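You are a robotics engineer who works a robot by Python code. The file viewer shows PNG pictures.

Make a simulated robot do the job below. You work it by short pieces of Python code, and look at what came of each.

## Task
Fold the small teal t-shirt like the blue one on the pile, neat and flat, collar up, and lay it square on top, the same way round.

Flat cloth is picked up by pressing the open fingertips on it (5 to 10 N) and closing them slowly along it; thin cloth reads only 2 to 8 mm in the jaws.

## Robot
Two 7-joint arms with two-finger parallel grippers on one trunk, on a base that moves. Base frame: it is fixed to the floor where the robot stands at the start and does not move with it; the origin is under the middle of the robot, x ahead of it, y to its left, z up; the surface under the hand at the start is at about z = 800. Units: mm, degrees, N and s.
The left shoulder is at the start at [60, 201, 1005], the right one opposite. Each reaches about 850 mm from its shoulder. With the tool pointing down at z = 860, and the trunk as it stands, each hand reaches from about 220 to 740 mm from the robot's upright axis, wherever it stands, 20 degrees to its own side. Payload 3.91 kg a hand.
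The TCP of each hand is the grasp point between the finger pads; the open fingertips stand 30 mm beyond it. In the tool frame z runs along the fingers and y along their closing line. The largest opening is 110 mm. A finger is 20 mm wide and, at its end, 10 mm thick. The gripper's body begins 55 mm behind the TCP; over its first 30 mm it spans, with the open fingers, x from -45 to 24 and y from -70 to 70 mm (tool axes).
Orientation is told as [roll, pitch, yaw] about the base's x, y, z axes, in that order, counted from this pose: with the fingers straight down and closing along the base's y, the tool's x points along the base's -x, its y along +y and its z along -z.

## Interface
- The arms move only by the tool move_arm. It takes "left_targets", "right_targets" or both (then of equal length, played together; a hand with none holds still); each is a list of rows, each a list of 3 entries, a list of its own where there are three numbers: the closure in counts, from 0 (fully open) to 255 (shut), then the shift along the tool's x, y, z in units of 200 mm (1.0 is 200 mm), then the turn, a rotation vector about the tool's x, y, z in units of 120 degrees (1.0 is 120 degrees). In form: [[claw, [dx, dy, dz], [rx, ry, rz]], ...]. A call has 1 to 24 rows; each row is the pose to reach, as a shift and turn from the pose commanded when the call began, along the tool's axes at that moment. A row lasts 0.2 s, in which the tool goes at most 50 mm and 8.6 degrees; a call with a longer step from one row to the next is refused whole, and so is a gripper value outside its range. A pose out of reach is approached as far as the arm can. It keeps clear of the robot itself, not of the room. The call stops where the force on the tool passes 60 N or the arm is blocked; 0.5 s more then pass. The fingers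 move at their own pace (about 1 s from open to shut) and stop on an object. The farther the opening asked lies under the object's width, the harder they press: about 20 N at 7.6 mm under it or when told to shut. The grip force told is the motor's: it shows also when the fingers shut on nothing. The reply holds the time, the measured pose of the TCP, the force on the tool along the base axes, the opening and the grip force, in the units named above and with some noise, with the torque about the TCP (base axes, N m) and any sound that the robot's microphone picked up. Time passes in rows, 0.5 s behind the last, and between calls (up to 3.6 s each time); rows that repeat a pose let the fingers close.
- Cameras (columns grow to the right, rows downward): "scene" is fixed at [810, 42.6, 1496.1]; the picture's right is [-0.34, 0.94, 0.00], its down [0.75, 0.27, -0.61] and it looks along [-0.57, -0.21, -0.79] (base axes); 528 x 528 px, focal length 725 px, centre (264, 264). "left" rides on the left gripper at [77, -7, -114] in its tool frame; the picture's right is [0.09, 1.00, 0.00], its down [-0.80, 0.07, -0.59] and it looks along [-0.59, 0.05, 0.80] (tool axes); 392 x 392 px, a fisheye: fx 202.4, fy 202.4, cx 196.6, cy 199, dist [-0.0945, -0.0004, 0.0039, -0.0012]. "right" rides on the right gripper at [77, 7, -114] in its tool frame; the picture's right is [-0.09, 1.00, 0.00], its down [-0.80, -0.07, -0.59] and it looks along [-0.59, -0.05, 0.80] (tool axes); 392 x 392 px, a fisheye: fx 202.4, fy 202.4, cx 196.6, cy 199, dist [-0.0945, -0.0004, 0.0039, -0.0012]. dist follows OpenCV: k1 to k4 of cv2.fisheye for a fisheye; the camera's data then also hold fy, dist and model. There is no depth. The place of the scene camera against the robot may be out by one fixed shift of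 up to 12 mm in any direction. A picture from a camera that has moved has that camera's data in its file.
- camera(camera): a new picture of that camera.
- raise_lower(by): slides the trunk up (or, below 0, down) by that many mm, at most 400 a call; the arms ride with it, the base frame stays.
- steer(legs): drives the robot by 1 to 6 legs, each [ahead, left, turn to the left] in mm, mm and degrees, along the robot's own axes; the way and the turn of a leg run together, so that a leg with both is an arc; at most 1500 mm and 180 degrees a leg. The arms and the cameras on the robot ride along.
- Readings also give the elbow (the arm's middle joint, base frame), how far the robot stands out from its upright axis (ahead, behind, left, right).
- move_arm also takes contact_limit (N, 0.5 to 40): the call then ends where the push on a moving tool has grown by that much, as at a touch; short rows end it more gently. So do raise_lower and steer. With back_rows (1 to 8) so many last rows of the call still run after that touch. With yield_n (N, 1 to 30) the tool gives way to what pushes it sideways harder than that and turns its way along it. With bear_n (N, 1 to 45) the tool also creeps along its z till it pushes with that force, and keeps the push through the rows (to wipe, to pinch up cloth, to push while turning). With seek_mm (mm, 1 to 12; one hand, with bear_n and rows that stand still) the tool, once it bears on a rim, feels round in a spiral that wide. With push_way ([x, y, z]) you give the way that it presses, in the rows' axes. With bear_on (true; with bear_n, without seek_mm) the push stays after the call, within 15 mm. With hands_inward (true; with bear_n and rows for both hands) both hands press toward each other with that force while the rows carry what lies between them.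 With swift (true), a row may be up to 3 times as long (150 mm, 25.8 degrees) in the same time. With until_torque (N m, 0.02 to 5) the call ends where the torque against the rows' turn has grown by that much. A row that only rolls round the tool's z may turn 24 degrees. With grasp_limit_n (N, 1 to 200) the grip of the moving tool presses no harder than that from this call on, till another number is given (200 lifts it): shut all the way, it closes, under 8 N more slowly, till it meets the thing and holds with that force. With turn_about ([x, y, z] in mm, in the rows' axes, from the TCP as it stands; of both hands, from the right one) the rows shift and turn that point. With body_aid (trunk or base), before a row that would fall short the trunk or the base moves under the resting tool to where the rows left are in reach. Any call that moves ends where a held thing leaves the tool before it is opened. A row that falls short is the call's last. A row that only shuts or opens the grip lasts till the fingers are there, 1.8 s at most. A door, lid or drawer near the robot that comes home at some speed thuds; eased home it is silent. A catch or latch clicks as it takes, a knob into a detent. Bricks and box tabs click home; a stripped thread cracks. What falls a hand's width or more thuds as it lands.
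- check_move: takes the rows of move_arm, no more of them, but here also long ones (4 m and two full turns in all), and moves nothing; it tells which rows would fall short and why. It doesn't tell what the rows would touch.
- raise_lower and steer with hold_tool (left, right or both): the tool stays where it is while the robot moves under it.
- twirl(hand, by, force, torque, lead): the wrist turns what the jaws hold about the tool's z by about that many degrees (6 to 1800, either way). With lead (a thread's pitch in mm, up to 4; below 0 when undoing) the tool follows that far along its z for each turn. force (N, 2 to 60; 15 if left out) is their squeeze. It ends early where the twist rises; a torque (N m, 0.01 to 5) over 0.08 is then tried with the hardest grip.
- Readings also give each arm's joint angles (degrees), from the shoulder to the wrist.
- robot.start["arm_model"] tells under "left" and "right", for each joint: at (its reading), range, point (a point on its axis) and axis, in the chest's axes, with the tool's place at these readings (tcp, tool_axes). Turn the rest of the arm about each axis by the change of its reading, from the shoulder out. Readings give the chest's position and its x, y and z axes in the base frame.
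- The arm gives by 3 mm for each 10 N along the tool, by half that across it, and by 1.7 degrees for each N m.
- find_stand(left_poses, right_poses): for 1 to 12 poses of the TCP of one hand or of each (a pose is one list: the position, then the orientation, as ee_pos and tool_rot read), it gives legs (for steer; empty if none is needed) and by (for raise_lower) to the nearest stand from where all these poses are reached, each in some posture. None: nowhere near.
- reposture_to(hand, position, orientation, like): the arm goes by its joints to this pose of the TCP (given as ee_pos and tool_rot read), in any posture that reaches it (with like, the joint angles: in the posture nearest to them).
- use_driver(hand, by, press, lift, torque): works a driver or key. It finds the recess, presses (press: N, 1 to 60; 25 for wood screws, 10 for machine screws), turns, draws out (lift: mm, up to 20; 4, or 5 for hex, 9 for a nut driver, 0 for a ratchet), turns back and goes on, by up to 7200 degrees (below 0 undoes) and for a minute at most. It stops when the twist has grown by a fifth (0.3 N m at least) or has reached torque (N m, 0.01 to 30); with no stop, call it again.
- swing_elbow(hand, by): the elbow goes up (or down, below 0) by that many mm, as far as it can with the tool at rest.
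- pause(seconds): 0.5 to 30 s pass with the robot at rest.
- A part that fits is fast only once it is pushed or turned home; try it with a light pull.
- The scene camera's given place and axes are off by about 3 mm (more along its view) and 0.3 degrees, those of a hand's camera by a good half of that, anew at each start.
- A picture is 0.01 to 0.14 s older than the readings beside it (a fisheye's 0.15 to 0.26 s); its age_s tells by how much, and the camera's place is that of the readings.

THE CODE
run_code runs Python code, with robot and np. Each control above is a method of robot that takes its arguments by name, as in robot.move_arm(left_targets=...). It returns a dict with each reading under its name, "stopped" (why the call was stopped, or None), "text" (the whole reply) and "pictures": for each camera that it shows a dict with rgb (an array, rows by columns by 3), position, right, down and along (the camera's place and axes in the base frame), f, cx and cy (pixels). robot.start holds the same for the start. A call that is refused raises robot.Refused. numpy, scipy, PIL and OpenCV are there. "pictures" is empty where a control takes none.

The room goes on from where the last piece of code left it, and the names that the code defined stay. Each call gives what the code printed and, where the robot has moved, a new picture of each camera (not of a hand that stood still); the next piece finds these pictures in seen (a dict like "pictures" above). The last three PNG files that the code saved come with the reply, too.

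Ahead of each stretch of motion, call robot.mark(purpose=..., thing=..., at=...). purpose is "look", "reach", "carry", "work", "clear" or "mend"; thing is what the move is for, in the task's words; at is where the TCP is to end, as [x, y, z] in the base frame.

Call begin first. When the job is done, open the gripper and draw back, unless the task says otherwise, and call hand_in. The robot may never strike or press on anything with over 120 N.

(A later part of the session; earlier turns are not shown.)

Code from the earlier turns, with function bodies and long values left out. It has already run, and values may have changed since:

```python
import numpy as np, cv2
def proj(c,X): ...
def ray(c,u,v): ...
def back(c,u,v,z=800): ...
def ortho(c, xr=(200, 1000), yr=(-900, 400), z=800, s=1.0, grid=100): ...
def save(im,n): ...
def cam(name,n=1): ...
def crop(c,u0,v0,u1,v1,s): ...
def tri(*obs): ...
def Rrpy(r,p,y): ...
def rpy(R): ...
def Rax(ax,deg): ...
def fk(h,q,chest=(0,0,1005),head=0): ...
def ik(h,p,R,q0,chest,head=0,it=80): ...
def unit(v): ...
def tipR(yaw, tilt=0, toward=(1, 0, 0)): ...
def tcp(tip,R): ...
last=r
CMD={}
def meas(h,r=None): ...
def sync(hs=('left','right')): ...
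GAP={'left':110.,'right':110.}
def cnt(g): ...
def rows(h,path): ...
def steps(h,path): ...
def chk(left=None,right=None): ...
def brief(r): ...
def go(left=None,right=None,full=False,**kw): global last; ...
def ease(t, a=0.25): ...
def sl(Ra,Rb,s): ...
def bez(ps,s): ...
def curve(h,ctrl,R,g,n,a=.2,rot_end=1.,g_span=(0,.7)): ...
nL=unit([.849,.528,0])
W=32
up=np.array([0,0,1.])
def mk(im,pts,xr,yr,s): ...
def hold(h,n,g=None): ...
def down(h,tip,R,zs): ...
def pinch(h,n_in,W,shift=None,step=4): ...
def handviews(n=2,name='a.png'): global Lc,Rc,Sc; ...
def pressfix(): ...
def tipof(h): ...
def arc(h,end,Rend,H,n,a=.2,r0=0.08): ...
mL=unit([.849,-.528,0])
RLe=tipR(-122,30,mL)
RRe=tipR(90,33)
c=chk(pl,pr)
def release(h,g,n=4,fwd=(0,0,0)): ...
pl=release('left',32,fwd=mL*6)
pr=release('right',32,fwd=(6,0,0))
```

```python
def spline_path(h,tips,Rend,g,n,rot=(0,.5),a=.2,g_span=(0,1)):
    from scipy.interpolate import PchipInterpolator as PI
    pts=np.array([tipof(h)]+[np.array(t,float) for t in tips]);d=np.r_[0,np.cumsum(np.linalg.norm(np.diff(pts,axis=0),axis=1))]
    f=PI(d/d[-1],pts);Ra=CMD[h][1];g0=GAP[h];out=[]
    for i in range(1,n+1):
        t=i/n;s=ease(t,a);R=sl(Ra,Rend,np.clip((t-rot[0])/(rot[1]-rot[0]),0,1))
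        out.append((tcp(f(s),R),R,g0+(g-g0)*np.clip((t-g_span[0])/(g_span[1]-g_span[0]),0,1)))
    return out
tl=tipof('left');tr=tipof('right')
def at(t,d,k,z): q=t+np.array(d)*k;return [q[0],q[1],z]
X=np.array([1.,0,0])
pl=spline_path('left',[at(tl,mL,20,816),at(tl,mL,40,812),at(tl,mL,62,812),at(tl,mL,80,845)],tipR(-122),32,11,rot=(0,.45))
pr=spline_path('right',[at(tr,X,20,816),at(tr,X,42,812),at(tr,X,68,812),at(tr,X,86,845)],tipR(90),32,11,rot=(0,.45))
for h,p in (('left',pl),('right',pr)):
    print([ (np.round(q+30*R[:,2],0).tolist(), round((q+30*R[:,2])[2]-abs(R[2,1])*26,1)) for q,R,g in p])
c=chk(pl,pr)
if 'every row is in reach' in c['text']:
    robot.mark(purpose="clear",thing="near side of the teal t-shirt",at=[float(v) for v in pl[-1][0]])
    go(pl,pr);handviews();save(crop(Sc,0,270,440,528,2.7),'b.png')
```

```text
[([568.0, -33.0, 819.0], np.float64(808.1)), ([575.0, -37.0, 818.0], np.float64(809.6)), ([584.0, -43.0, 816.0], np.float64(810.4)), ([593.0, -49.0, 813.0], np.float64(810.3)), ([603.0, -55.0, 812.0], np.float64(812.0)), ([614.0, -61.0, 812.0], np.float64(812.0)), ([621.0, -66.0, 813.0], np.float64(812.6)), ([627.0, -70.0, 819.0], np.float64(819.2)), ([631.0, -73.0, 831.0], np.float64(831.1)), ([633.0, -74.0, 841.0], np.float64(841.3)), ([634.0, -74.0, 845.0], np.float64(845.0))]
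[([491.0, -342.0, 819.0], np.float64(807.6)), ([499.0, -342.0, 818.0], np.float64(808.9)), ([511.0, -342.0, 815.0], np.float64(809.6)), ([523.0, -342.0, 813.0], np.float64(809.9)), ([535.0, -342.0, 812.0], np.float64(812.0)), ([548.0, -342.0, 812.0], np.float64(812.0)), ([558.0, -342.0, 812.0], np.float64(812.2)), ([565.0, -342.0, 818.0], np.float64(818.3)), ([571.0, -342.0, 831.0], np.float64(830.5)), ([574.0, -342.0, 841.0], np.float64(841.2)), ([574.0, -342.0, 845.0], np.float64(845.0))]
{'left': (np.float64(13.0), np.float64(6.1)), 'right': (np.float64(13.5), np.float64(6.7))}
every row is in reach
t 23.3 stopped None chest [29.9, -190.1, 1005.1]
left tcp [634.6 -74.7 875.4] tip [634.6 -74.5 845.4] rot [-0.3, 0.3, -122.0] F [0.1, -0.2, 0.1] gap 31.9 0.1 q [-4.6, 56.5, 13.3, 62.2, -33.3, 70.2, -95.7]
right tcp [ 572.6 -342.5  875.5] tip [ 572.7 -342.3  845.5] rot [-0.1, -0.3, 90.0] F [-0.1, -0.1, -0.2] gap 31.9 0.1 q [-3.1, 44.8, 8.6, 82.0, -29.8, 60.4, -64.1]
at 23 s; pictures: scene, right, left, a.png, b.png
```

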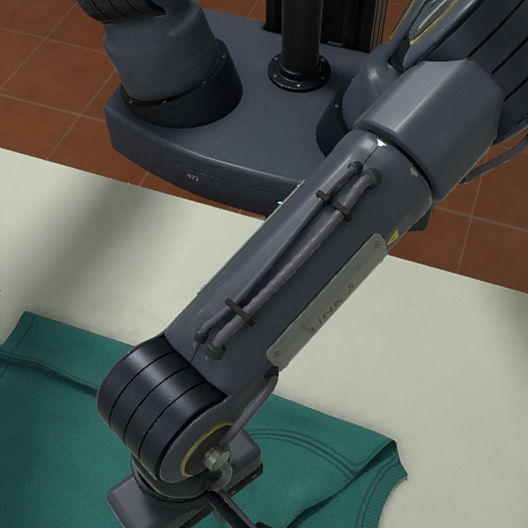

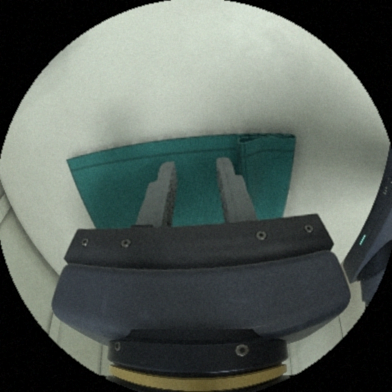

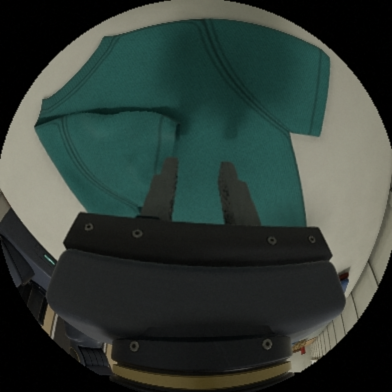

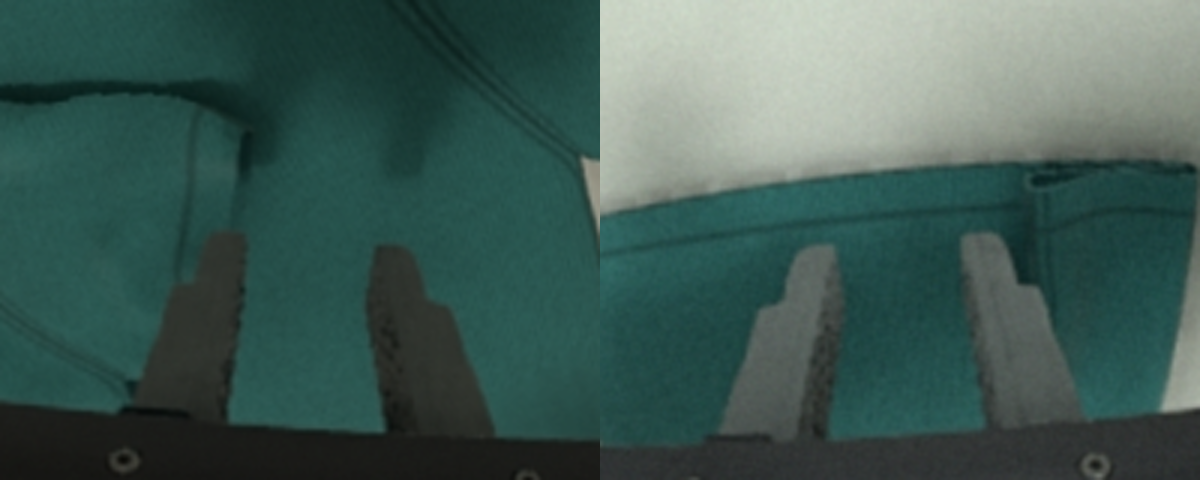

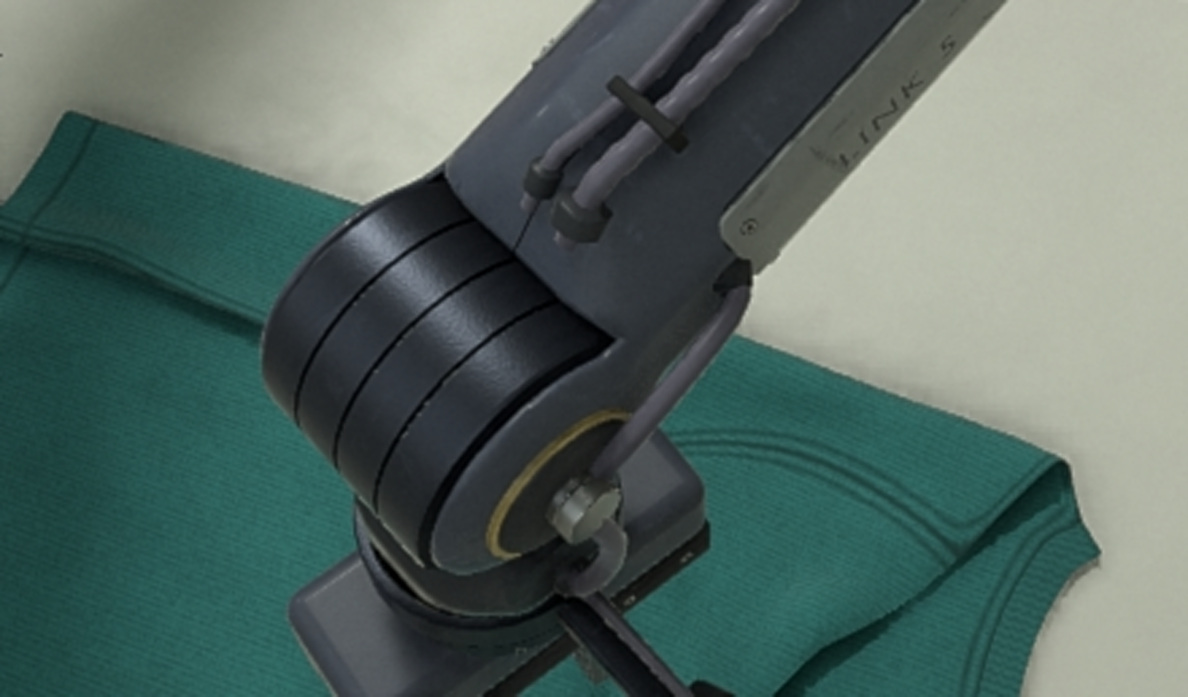

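```python
robot.mark(purpose="reach",thing="far sleeve and hem corner of the teal t-shirt",at=[765,-75,990])
last=robot.raise_lower(by=115);brief(last)
L3=cam('left',4);R3=cam('right',4);S3=cam('scene',2)
print(last['trunk travel left (down, up)'],last['stands out'])
save(ortho(L3,(420,870),(-420,150),z=804,s=2,grid=50),'a.png');save(ortho(R3,(420,870),(-500,70),z=804,s=2,grid=50),'b.png')
```

```text
t 25.2 stopped None chest [30.4, -190.2, 1120.1]
left tcp [634.3 -74.6 989.2] tip [634.3 -74.3 959.2] rot [-0.3, 0.4, -122.0] F [-0.1, -0.1, 0.2] gap 31.9 0.0 q [-4.4, 56.5, 13.7, 62.6, -33.7, 70.1, -95.4]
right tcp [ 572.7 -342.5  989.3] tip [ 572.7 -342.4  959.3] rot [0.0, -0.2, 90.0] F [0.0, 0.1, 0.1] gap 31.9 0.1 q [-3.0, 44.9, 8.8, 82.1, -30.0, 60.3, -64.0]
[-564.0, 26.0] [670.0, 290.0, 320.0, 340.0]
at 25 s; pictures: scene, right, left, a.png, b.png
```

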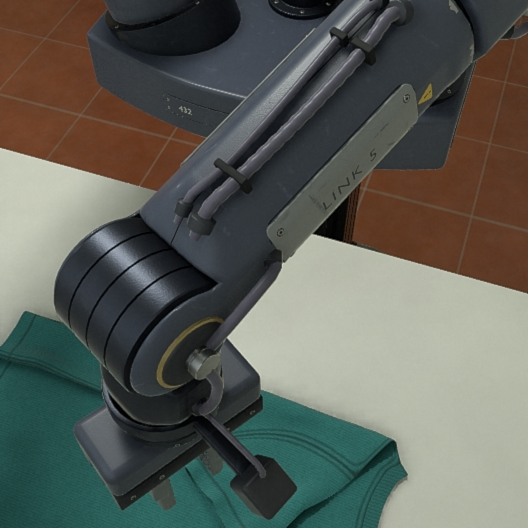

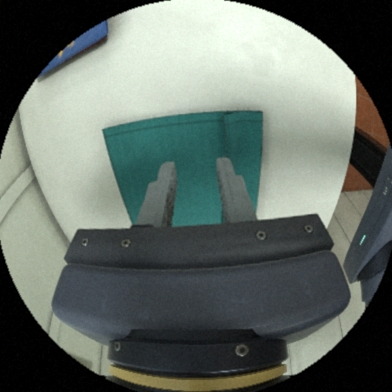

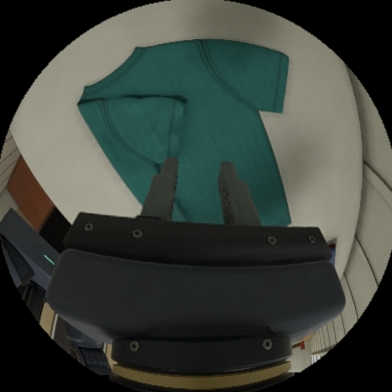

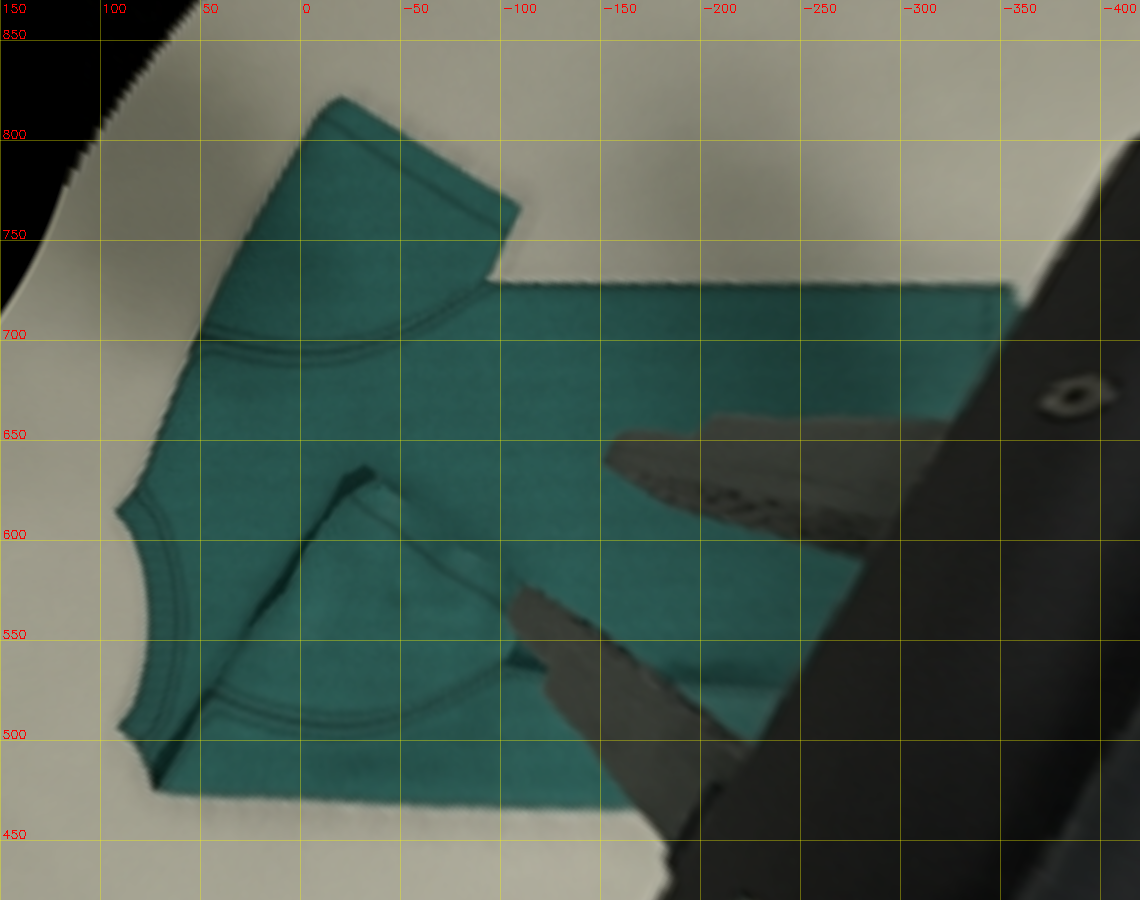

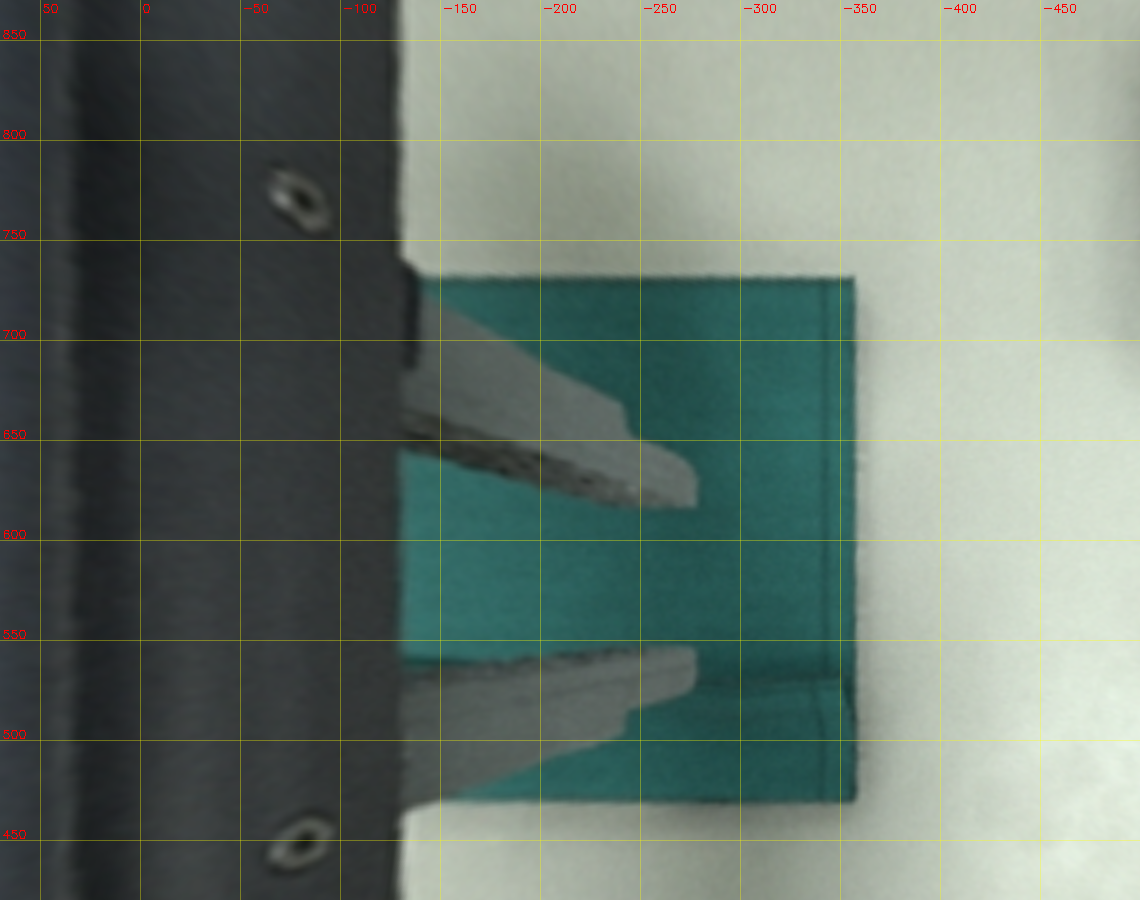

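```python
robot.mark(purpose="reach",thing="far sleeve and hem corner of the teal t-shirt",at=[779,-75,989])
last=robot.steer(legs=[[145,0,0]]);brief(last);print(last['robot x, y, heading'])
sync()
L4=cam('left',4);R4=cam('right',4)
save(ortho(L4,(420,870),(-420,150),z=803,s=2,grid=50),'a.png');save(ortho(R4,(420,920),(-650,-100),z=803,s=2,grid=50),'b.png')
```

```text
t 26.9 stopped None chest [174.4, -190.3, 1120.1]
left tcp [778.7 -75.1 990.2] tip [778.7 -74.9 960.2] rot [-0.3, 0.3, -122.1] F [0.1, 0.0, 0.0] gap 31.9 0.1 q [-4.4, 56.5, 13.8, 62.3, -33.6, 70.4, -95.5]
right tcp [ 717.  -342.8  989.6] tip [ 717.  -342.6  959.6] rot [0.0, -0.3, 90.0] F [0.0, 0.1, 0.0] gap 31.9 0.1 q [-2.9, 44.9, 8.8, 82.0, -30.0, 60.4, -64.1]
[170.5, -185.1, 0.1]
at 27 s; pictures: scene, right, left, a.png, b.png
```

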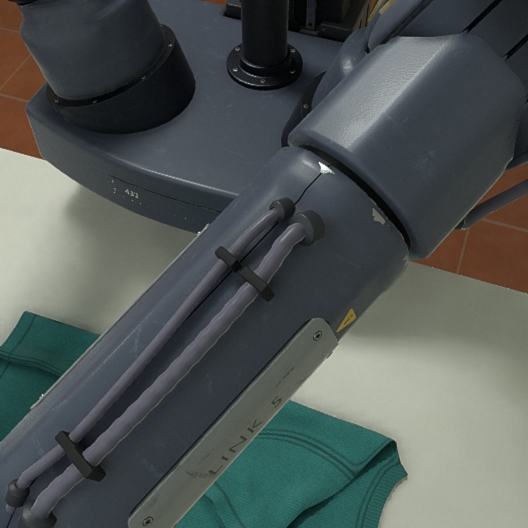

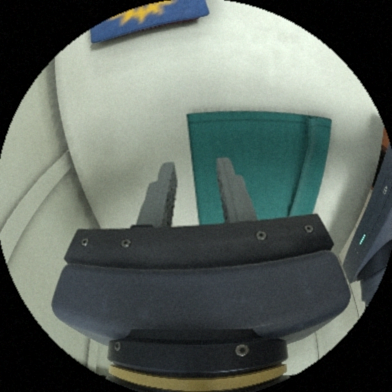

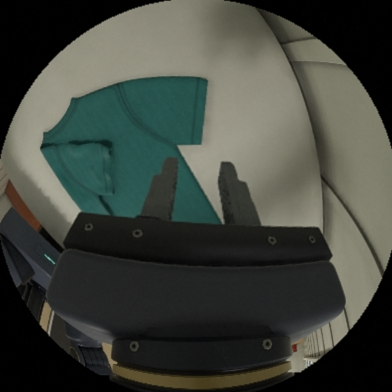

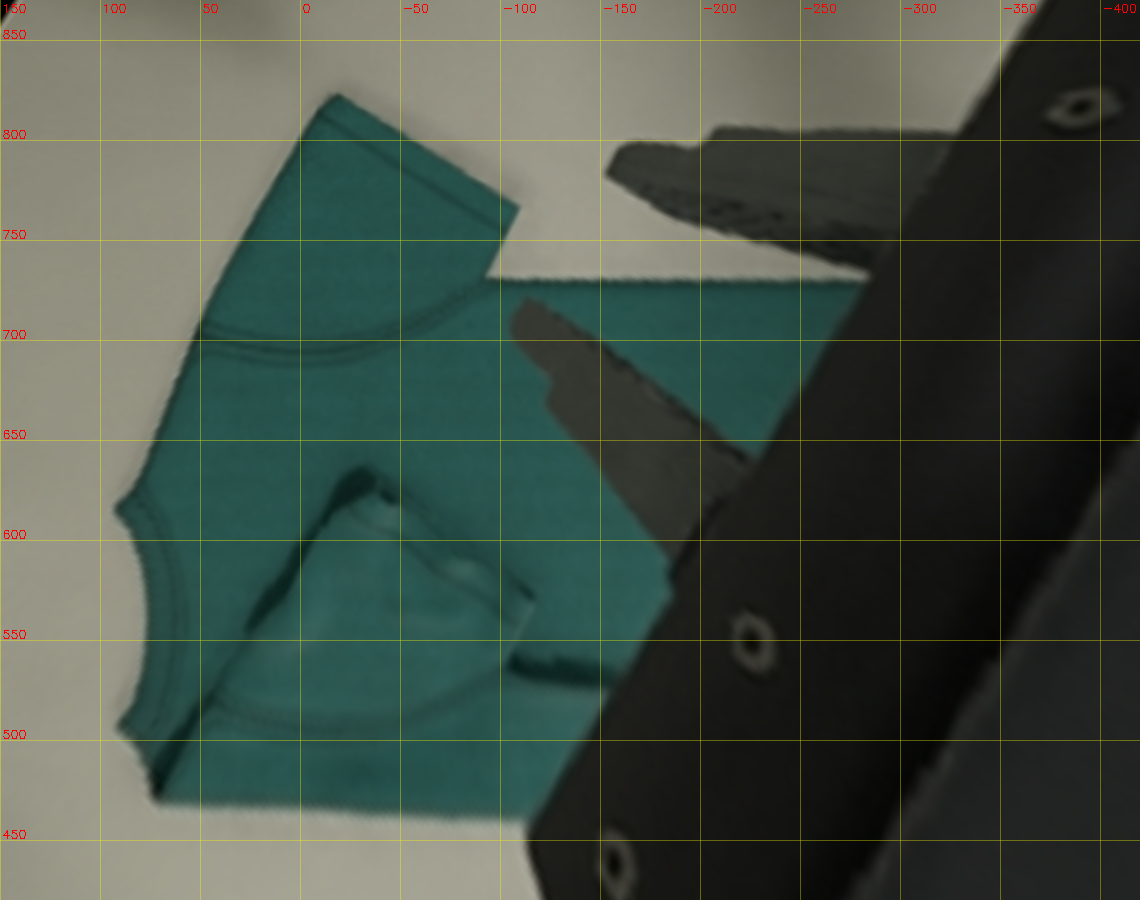

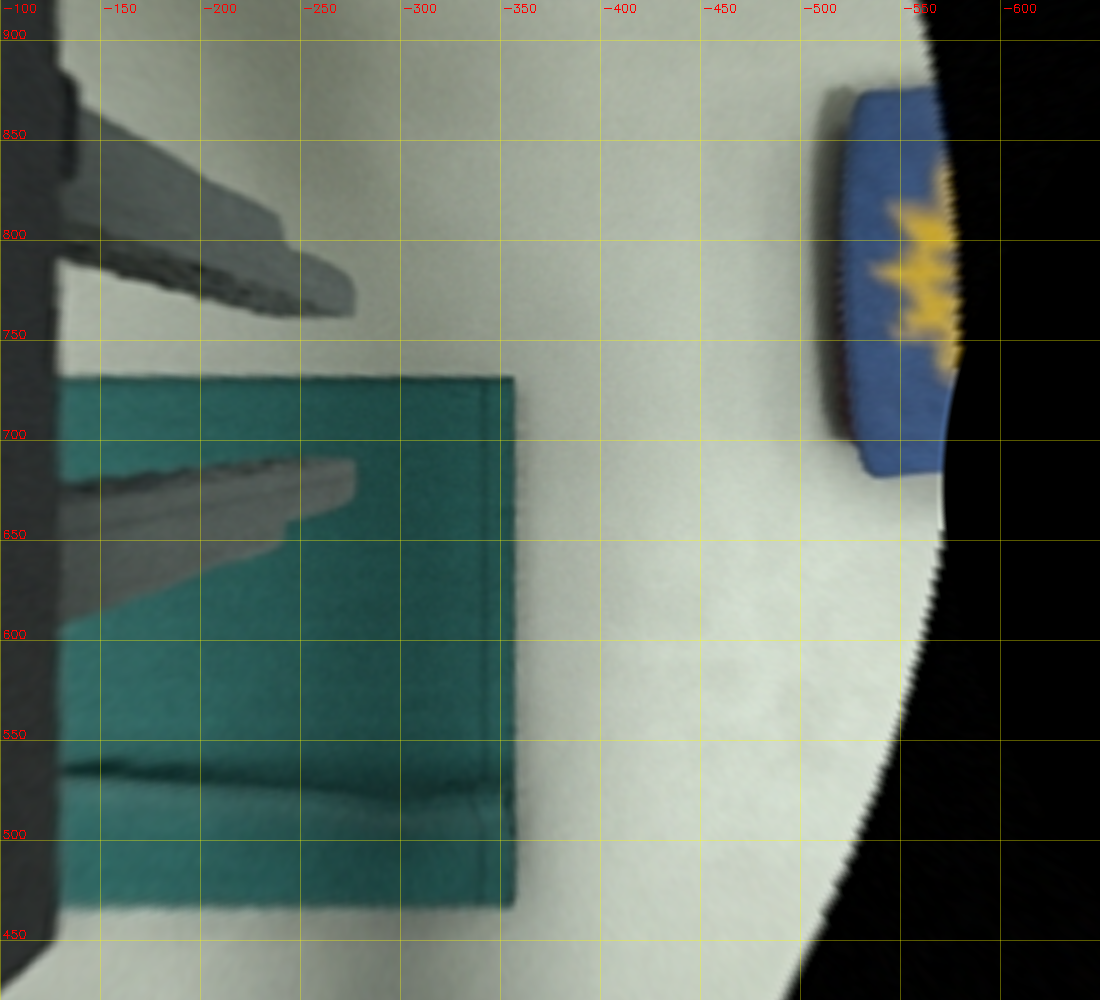

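```python
EL=np.array([799.,-56,800]);gL=EL-mL*(5+W/2);RL=tipR(-122);gR=np.array([730-5-W/2,-341,800]);RR=tipR(90)
pl=curve('left',[tcp(gL,RL)+up*80,tcp(gL,RL)+up*14],RL,W,8,a=.3)
pr=curve('right',[tcp(gR,RR)+up*80,tcp(gR,RR)+up*14],RR,W,8,a=.3)
c=chk(pl,pr)
if 'every row is in reach' in c['text']:
    robot.mark(purpose="reach",thing="far sleeve and hem corner of the teal t-shirt",at=[float(v) for v in tcp(gL,RL)])
    go(pl,pr)
    L2=cam('left',3);R2=cam('right',3)
    save(np.hstack([mk(ortho(L2,(690,870),(-140,40),z=802,s=3.3,grid=50),[gL-mL*W/2,gL+mL*W/2],(690,870),(-140,40),3.3),
     mk(ortho(R2,(620,800),(-430,-250),z=802,s=3.3,grid=50),[gR-[W/2,0,0],gR+[W/2,0,0]],(620,800),(-430,-250),3.3)]),'b.png')
```

```text
{'left': (np.float64(27.7), np.float64(0.1)), 'right': (np.float64(26.5), np.float64(0.1))}
every row is in reach
t 29.0 stopped None chest [174.2, -190.2, 1120.1]
left tcp [780.8 -44.6 844. ] tip [780.8 -44.6 814. ] rot [0.0, 0.0, -122.1] F [-0.1, 0.1, -0.2] gap 31.9 0.1 q [2.3, 69.0, 10.3, 63.2, -37.2, 54.9, -96.8]
right tcp [ 709.  -341.3  844.2] tip [ 709.1 -341.2  814.2] rot [-0.1, -0.2, 90.0] F [0.1, -0.1, 0.2] gap 31.9 0.0 q [-0.4, 59.9, 3.7, 84.2, -35.5, 42.4, -59.9]
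at 29 s; pictures: scene, right, left, b.png
```

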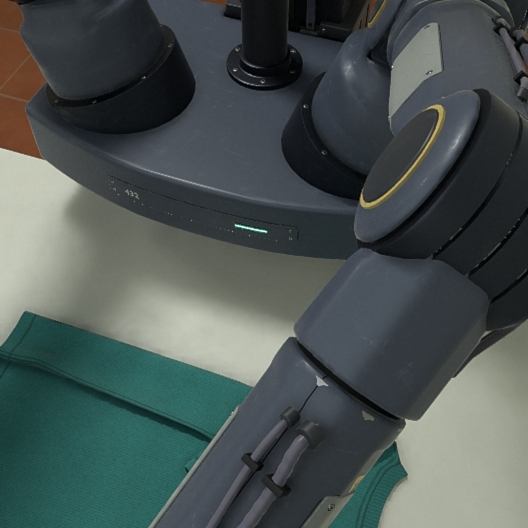

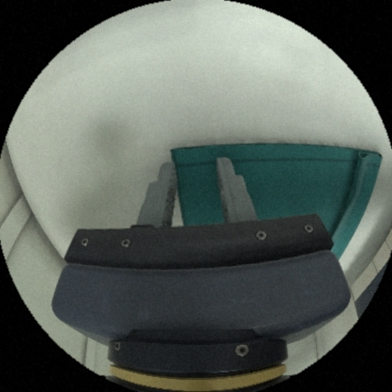

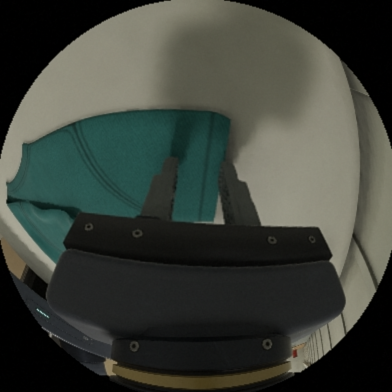

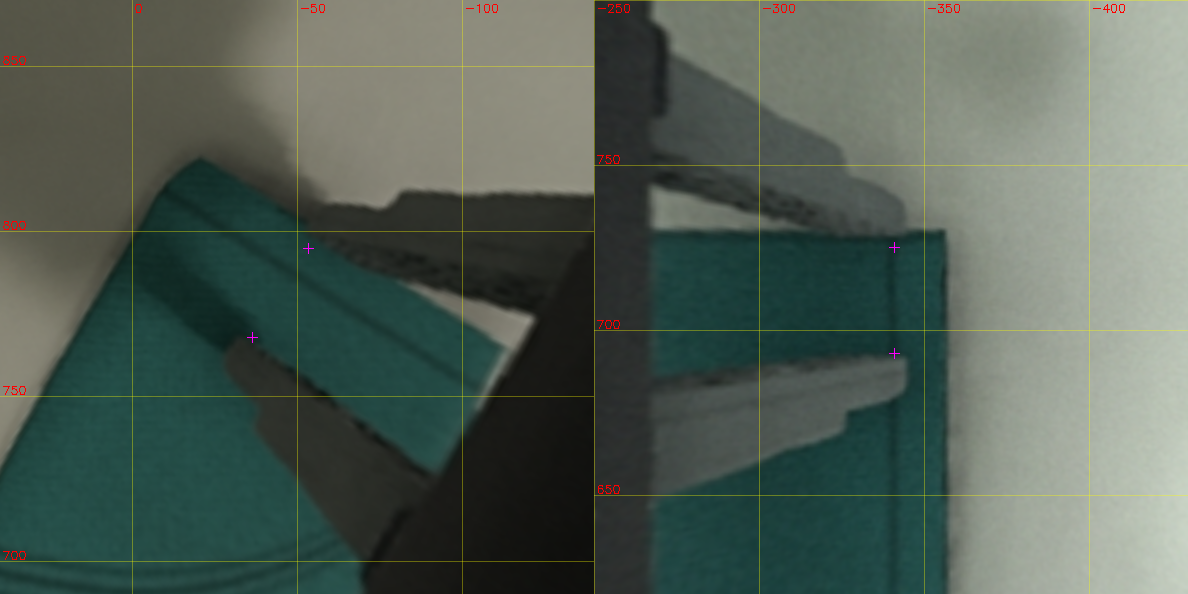

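```python
def press_pinch(h,tip,R,zs,n_in,W,step=4,closed=4):
    d=down(h,tip,R,zs);p=d[-1][0]
    gs=list(np.arange(W-step,closed-.1,-step))+[0,0,0]
    return d+[(p+np.array(n_in)*(W-closed)/2*min(1,(W-g)/(W-closed)),R,float(g)) for g in gs]
zs=[809,806,806,806,806]
go(press_pinch('left',gL,RL,zs,-mL,W),press_pinch('right',gR,RR,zs,-X,W),bear_n=7)
handviews()
pressfix()
RLe=tipR(-58,28,-nL);RRe=tipR(90,33,(-1,0,0))
pl=arc('left',[547,-33,815],RLe,98,18);pr=arc('right',[622,-341,812],RRe,42,18)
c=chk(pl,pr)
```

```text
t 32.5 stopped None chest [173.4, -190.2, 1120.2]
left tcp [770.3 -38.3 832.4] tip [770.6 -38.3 802.4] rot [0.4, 0.3, -122.2] F [1.4, -1.1, 5.5] gap 4.3 19.5 q [3.1, 68.5, 9.4, 66.6, -38.1, 51.5, -96.1]
right tcp [ 696.5 -341.3  832.6] tip [ 696.7 -341.2  802.6] rot [-0.4, -0.1, 89.7] F [0.8, -0.5, 8.1] gap 4.3 19.7 q [-0.9, 60.2, 2.3, 87.0, -36.5, 39.0, -57.8]
{'left': (np.float64(24.4), np.float64(5.2)), 'right': (np.float64(10.1), np.float64(2.5))}
every row is in reach
at 33 s; pictures: scene, right, left, a.png
```

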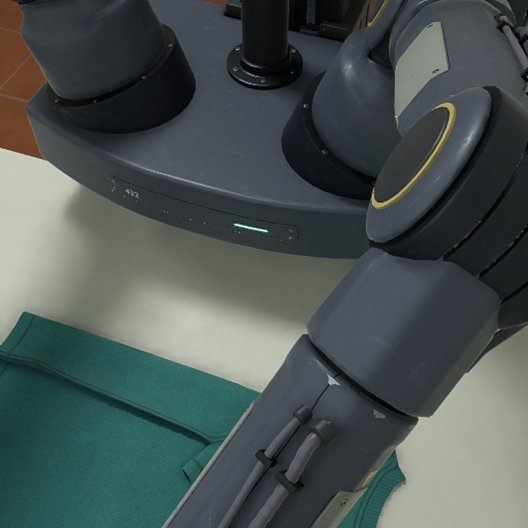

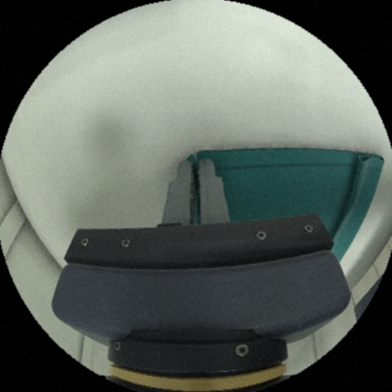

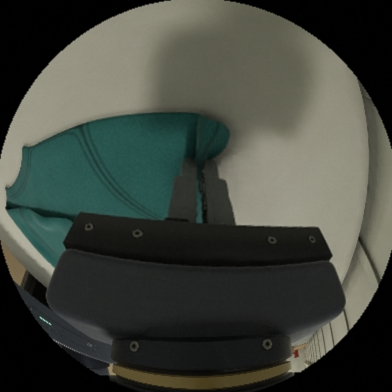

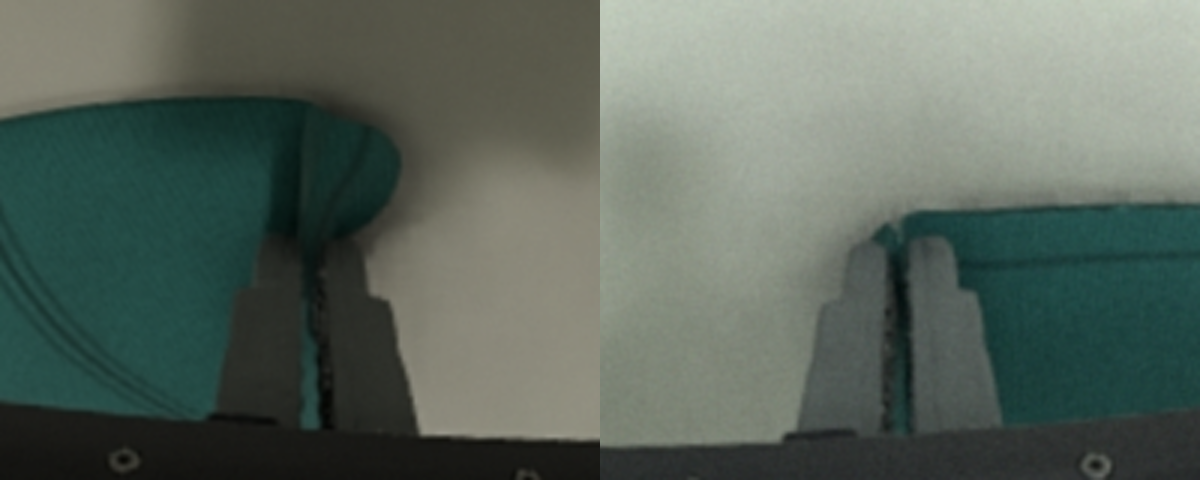

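```python
pl=arc('left',[546,-34,815],RLe,98,18);pr=arc('right',[621,-341,812],RRe,42,18)
robot.mark(purpose="work",thing="fold the far side of the teal t-shirt",at=[float(v) for v in pl[-1][0]])
go(pl,pr);handviews()
save(np.hstack([ortho(Lc,(420,720),(-100,120),z=805,s=2.6,grid=50),ortho(Rc,(420,720),(-420,-200),z=804,s=2.6,grid=50)]),'b.png')
save(ortho(Sc,(400,720),(-420,150),z=804,s=2,grid=50),'c.png')
```

```text
t 37.3 stopped None chest [172.9, -189.8, 1120.3]
left tcp [532.7 -41.4 841.9] tip [544.4 -34.  815.3] rot [27.6, 0.1, -57.8] F [0.1, -0.1, 0.2] gap 4.0 19.8 q [-27.3, 58.5, -11.0, 132.8, -122.2, 37.5, 85.7]
right tcp [ 602.9 -340.8  837.6] tip [ 619.2 -340.8  812.4] rot [-32.8, 0.2, 90.2] F [0.3, 0.1, 1.4] gap 4.0 19.9 q [-50.6, 78.8, -51.9, 127.9, -24.3, -38.5, -31.1]
at 37 s; pictures: scene, right, left, a.png, b.png, c.png
```

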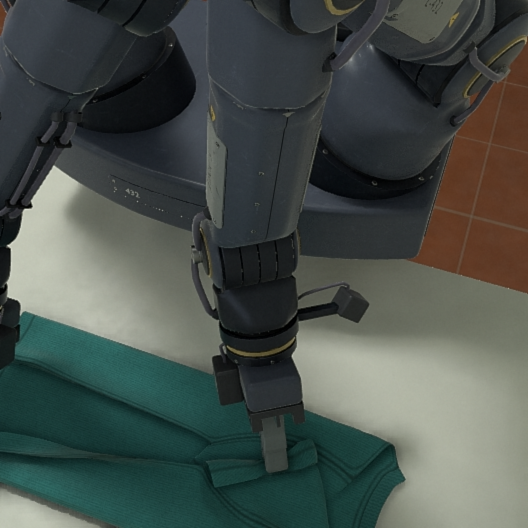

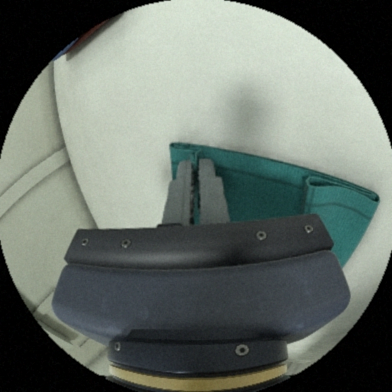

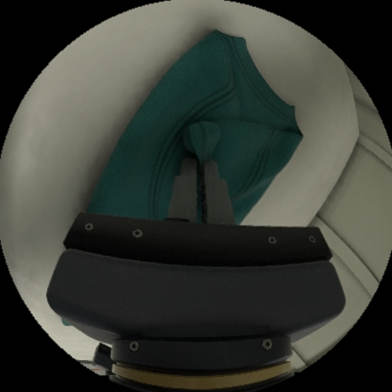

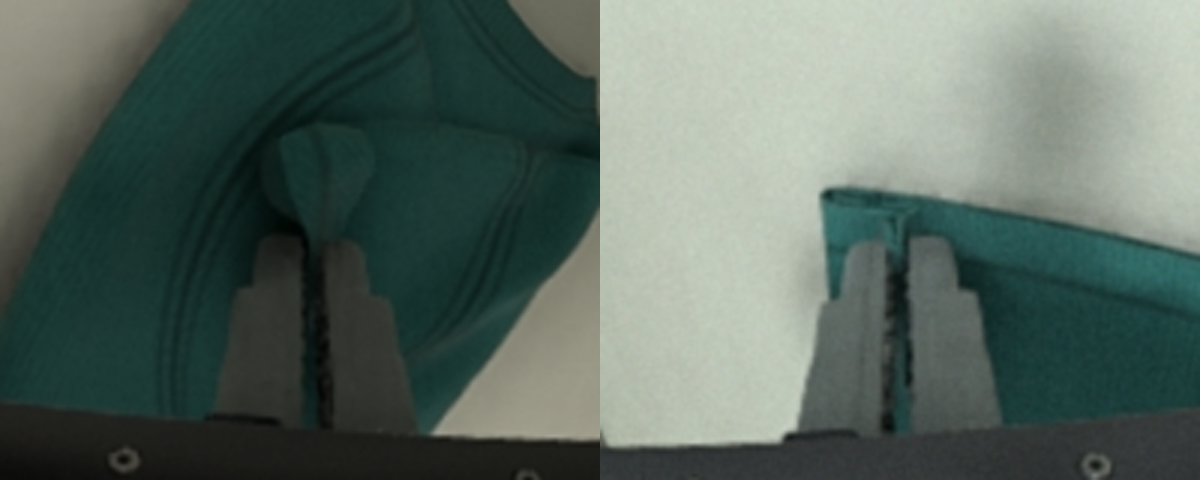

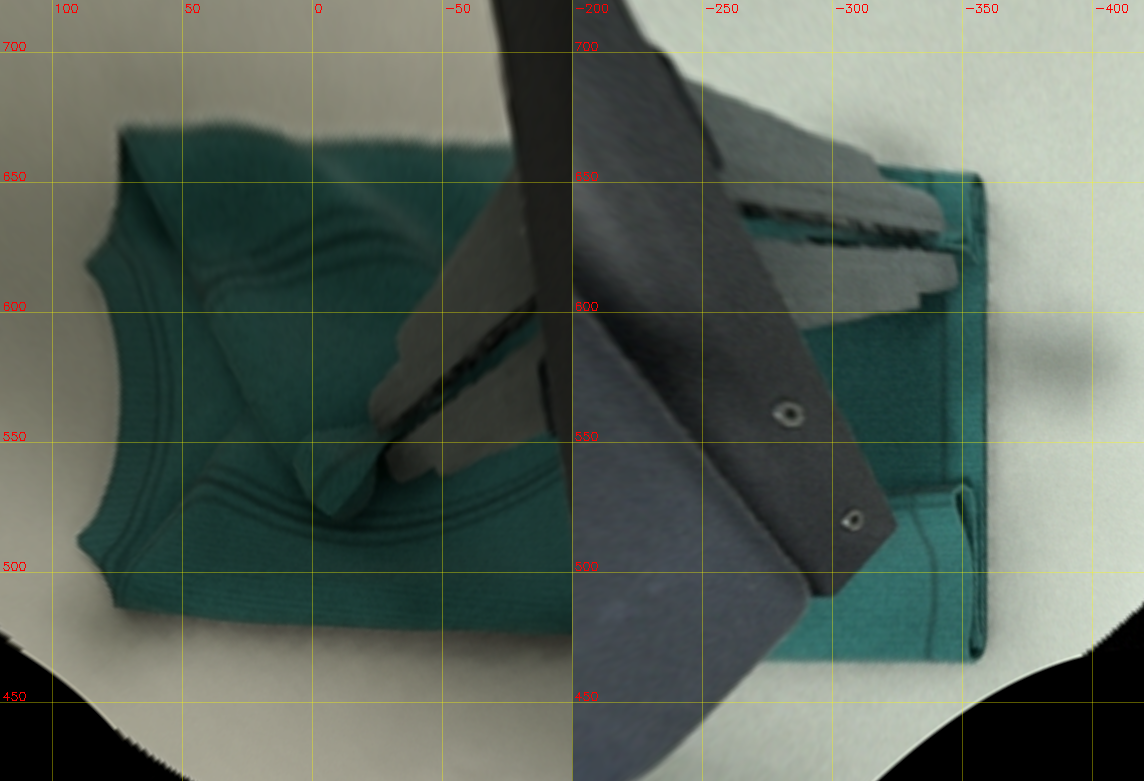

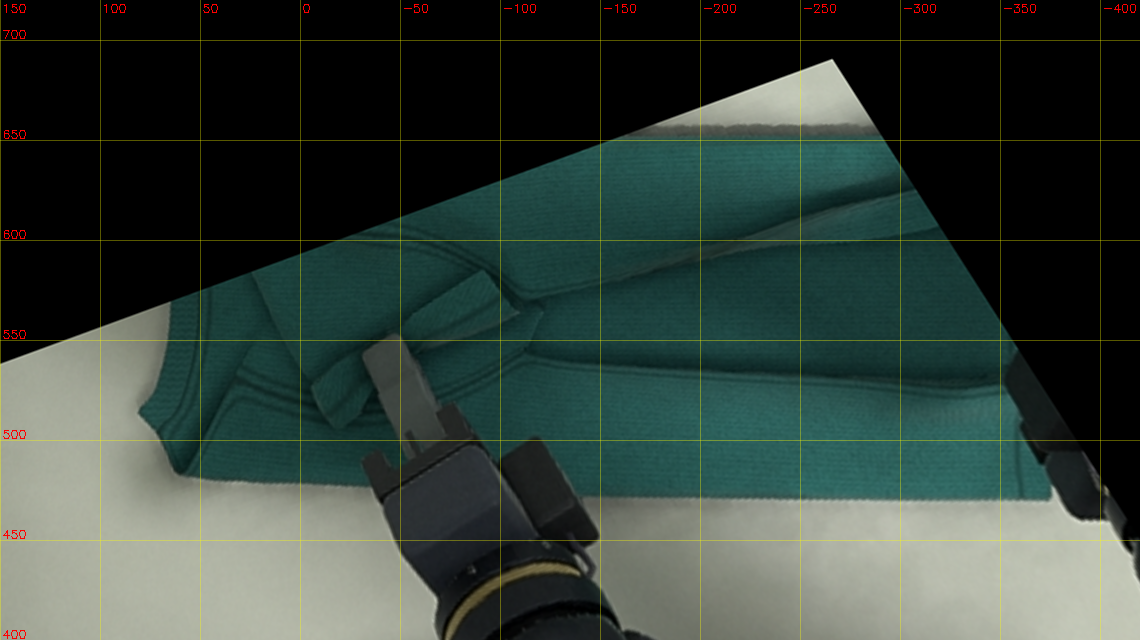

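```python
def let_go(h,d,Rend,zs,ks,g=32,n=11):
    sv=CMD[h],GAP[h]
    a=release(h,g,fwd=np.array(d)*6);CMD[h]=(a[-1][0],a[-1][1]);GAP[h]=g
    t=tipof(h)
    b=spline_path(h,[at(t,d,k,z) for k,z in zip(ks,zs)],Rend,g,n,rot=(0,.45))
    CMD[h],GAP[h]=sv
    return a+b
pl=let_go('left',-nL,tipR(-58),[820,817,817,870],[20,40,60,74])
pr=let_go('right',-X,tipR(90),[816,812,812,870],[20,40,60,72])
for h,p in (('left',pl),('right',pr)):
    print([ (np.round(q+30*R[:,2],0).tolist(), float(round((q+30*R[:,2])[2]-abs(R[2,1])*(g/2+10),1))) for q,R,g in p])
c=chk(pl,pr)
if 'every row is in reach' in c['text']:
    robot.mark(purpose="clear",thing="far side of the teal t-shirt",at=[float(v) for v in pl[-1][0]])
    go(pl,pr);handviews();save(ortho(Sc,(400,720),(-420,150),z=804,s=2,grid=50),'c.png')
```

```text
[([547.0, -33.0, 817.0], 809.4), ([549.0, -32.0, 818.0], 809.4), ([550.0, -31.0, 820.0], 809.4), ([551.0, -31.0, 822.0], 809.4), ([549.0, -32.0, 821.0], 811.5), ([541.0, -37.0, 821.0], 813.3), ([530.0, -44.0, 819.0], 814.3), ([519.0, -51.0, 817.0], 814.7), ([507.0, -58.0, 817.0], 817.0), ([499.0, -63.0, 817.0], 817.3), ([495.0, -66.0, 823.0], 823.0), ([491.0, -68.0, 835.0], 834.8), ([489.0, -69.0, 851.0], 851.4), ([489.0, -70.0, 865.0], 865.1), ([489.0, -70.0, 870.0], 870.0)]
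[([622.0, -341.0, 814.0], 805.5), ([624.0, -341.0, 816.0], 805.5), ([625.0, -341.0, 818.0], 805.5), ([627.0, -341.0, 820.0], 805.5), ([624.0, -341.0, 819.0], 807.6), ([615.0, -341.0, 817.0], 808.7), ([601.0, -341.0, 815.0], 808.9), ([588.0, -341.0, 812.0], 809.2), ([573.0, -341.0, 812.0], 812.0), ([565.0, -341.0, 813.0], 812.7), ([560.0, -341.0, 819.0], 819.5), ([557.0, -341.0, 832.0], 832.4), ([555.0, -341.0, 850.0], 850.2), ([555.0, -341.0, 865.0], 864.8), ([555.0, -341.0, 870.0], 870.0)]
{'left': (np.float64(16.8), np.float64(5.7)), 'right': (np.float64(17.9), np.float64(6.7))}
every row is in reach
t 40.7 stopped None chest [172.9, -190.3, 1120.1]
left tcp [487.5 -69.6 900.7] tip [487.2 -69.7 870.7] rot [-0.6, 0.2, -57.7] F [-0.1, 0.1, -0.2] gap 31.9 0.0 q [-11.2, 38.1, 4.6, 131.3, -54.7, 27.2, 10.1]
right tcp [ 553.5 -341.1  900.2] tip [ 553.3 -341.2  870.2] rot [0.4, 0.1, 90.2] F [-0.2, 0.0, 0.0] gap 31.9 0.0 q [-4.2, 39.6, 4.3, 119.8, -46.0, 32.4, -41.0]
at 41 s; pictures: scene, right, left, a.png, c.png
```

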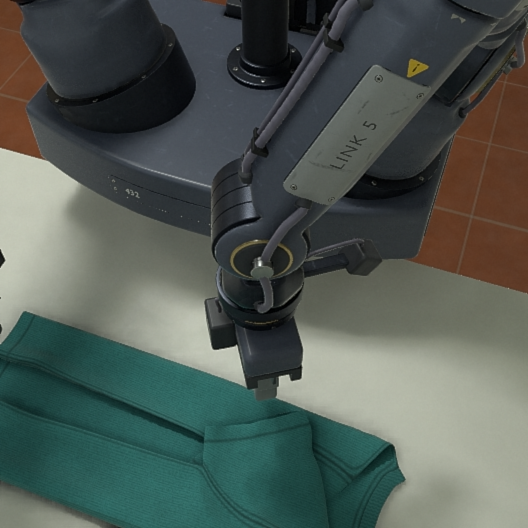

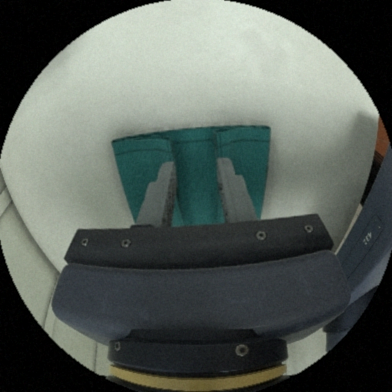

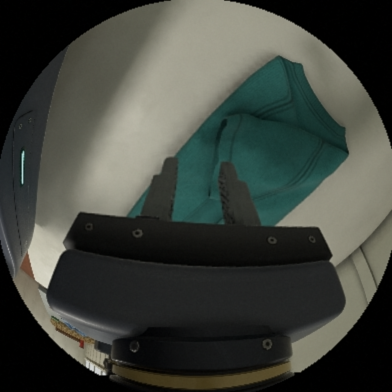

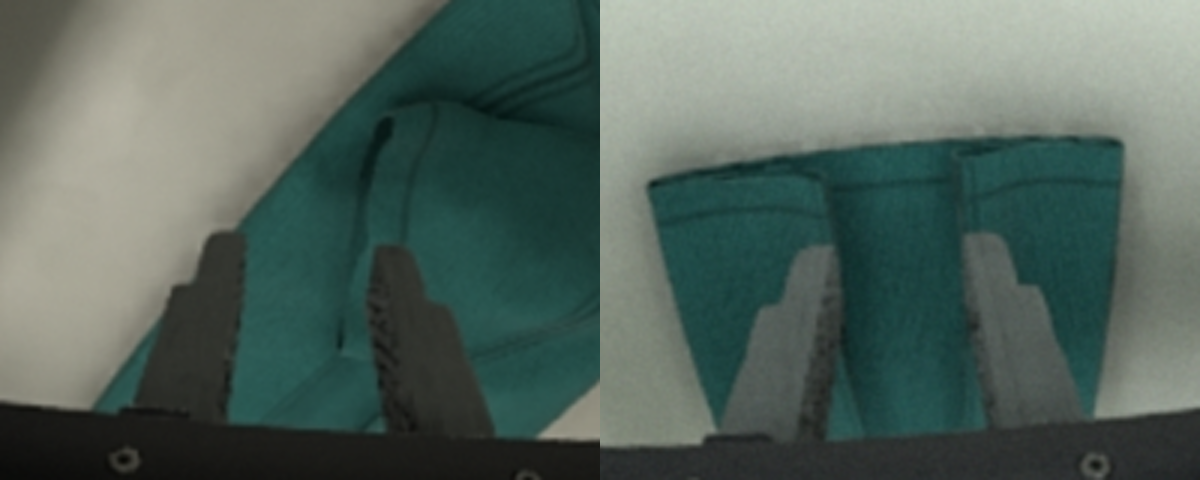

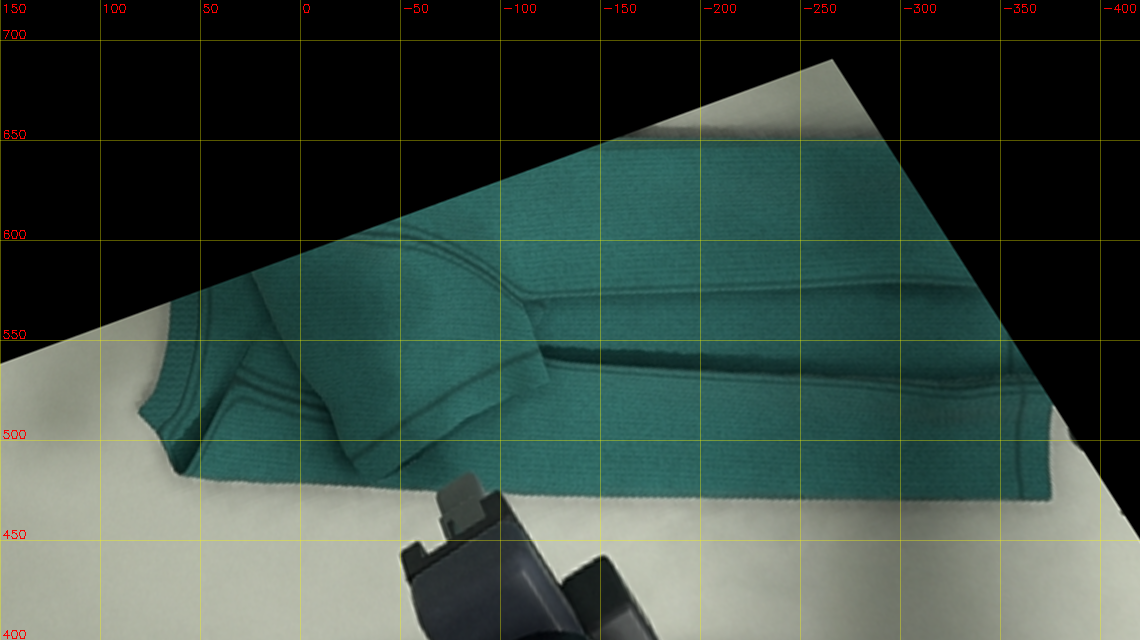

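```python
Lc=cam('left',5);Rc=cam('right',4);Sc=cam('scene',3)
def bright(im,g=1.7): return np.clip(255*(im/255.)**(1/g),0,255).astype(np.uint8)
save(np.hstack([bright(ortho(Lc,(440,700),(-100,120),z=805,s=3,grid=50)),bright(ortho(Rc,(440,700),(-400,-220),z=804,s=3,grid=50))]),'a.png')
save(bright(crop(Sc,250,380,430,528,6)),'b.png')
save(bright(crop(Lc,200,40,370,210,6)),'c.png')
```

```text
at 41 s; pictures: a.png, b.png, c.png
```

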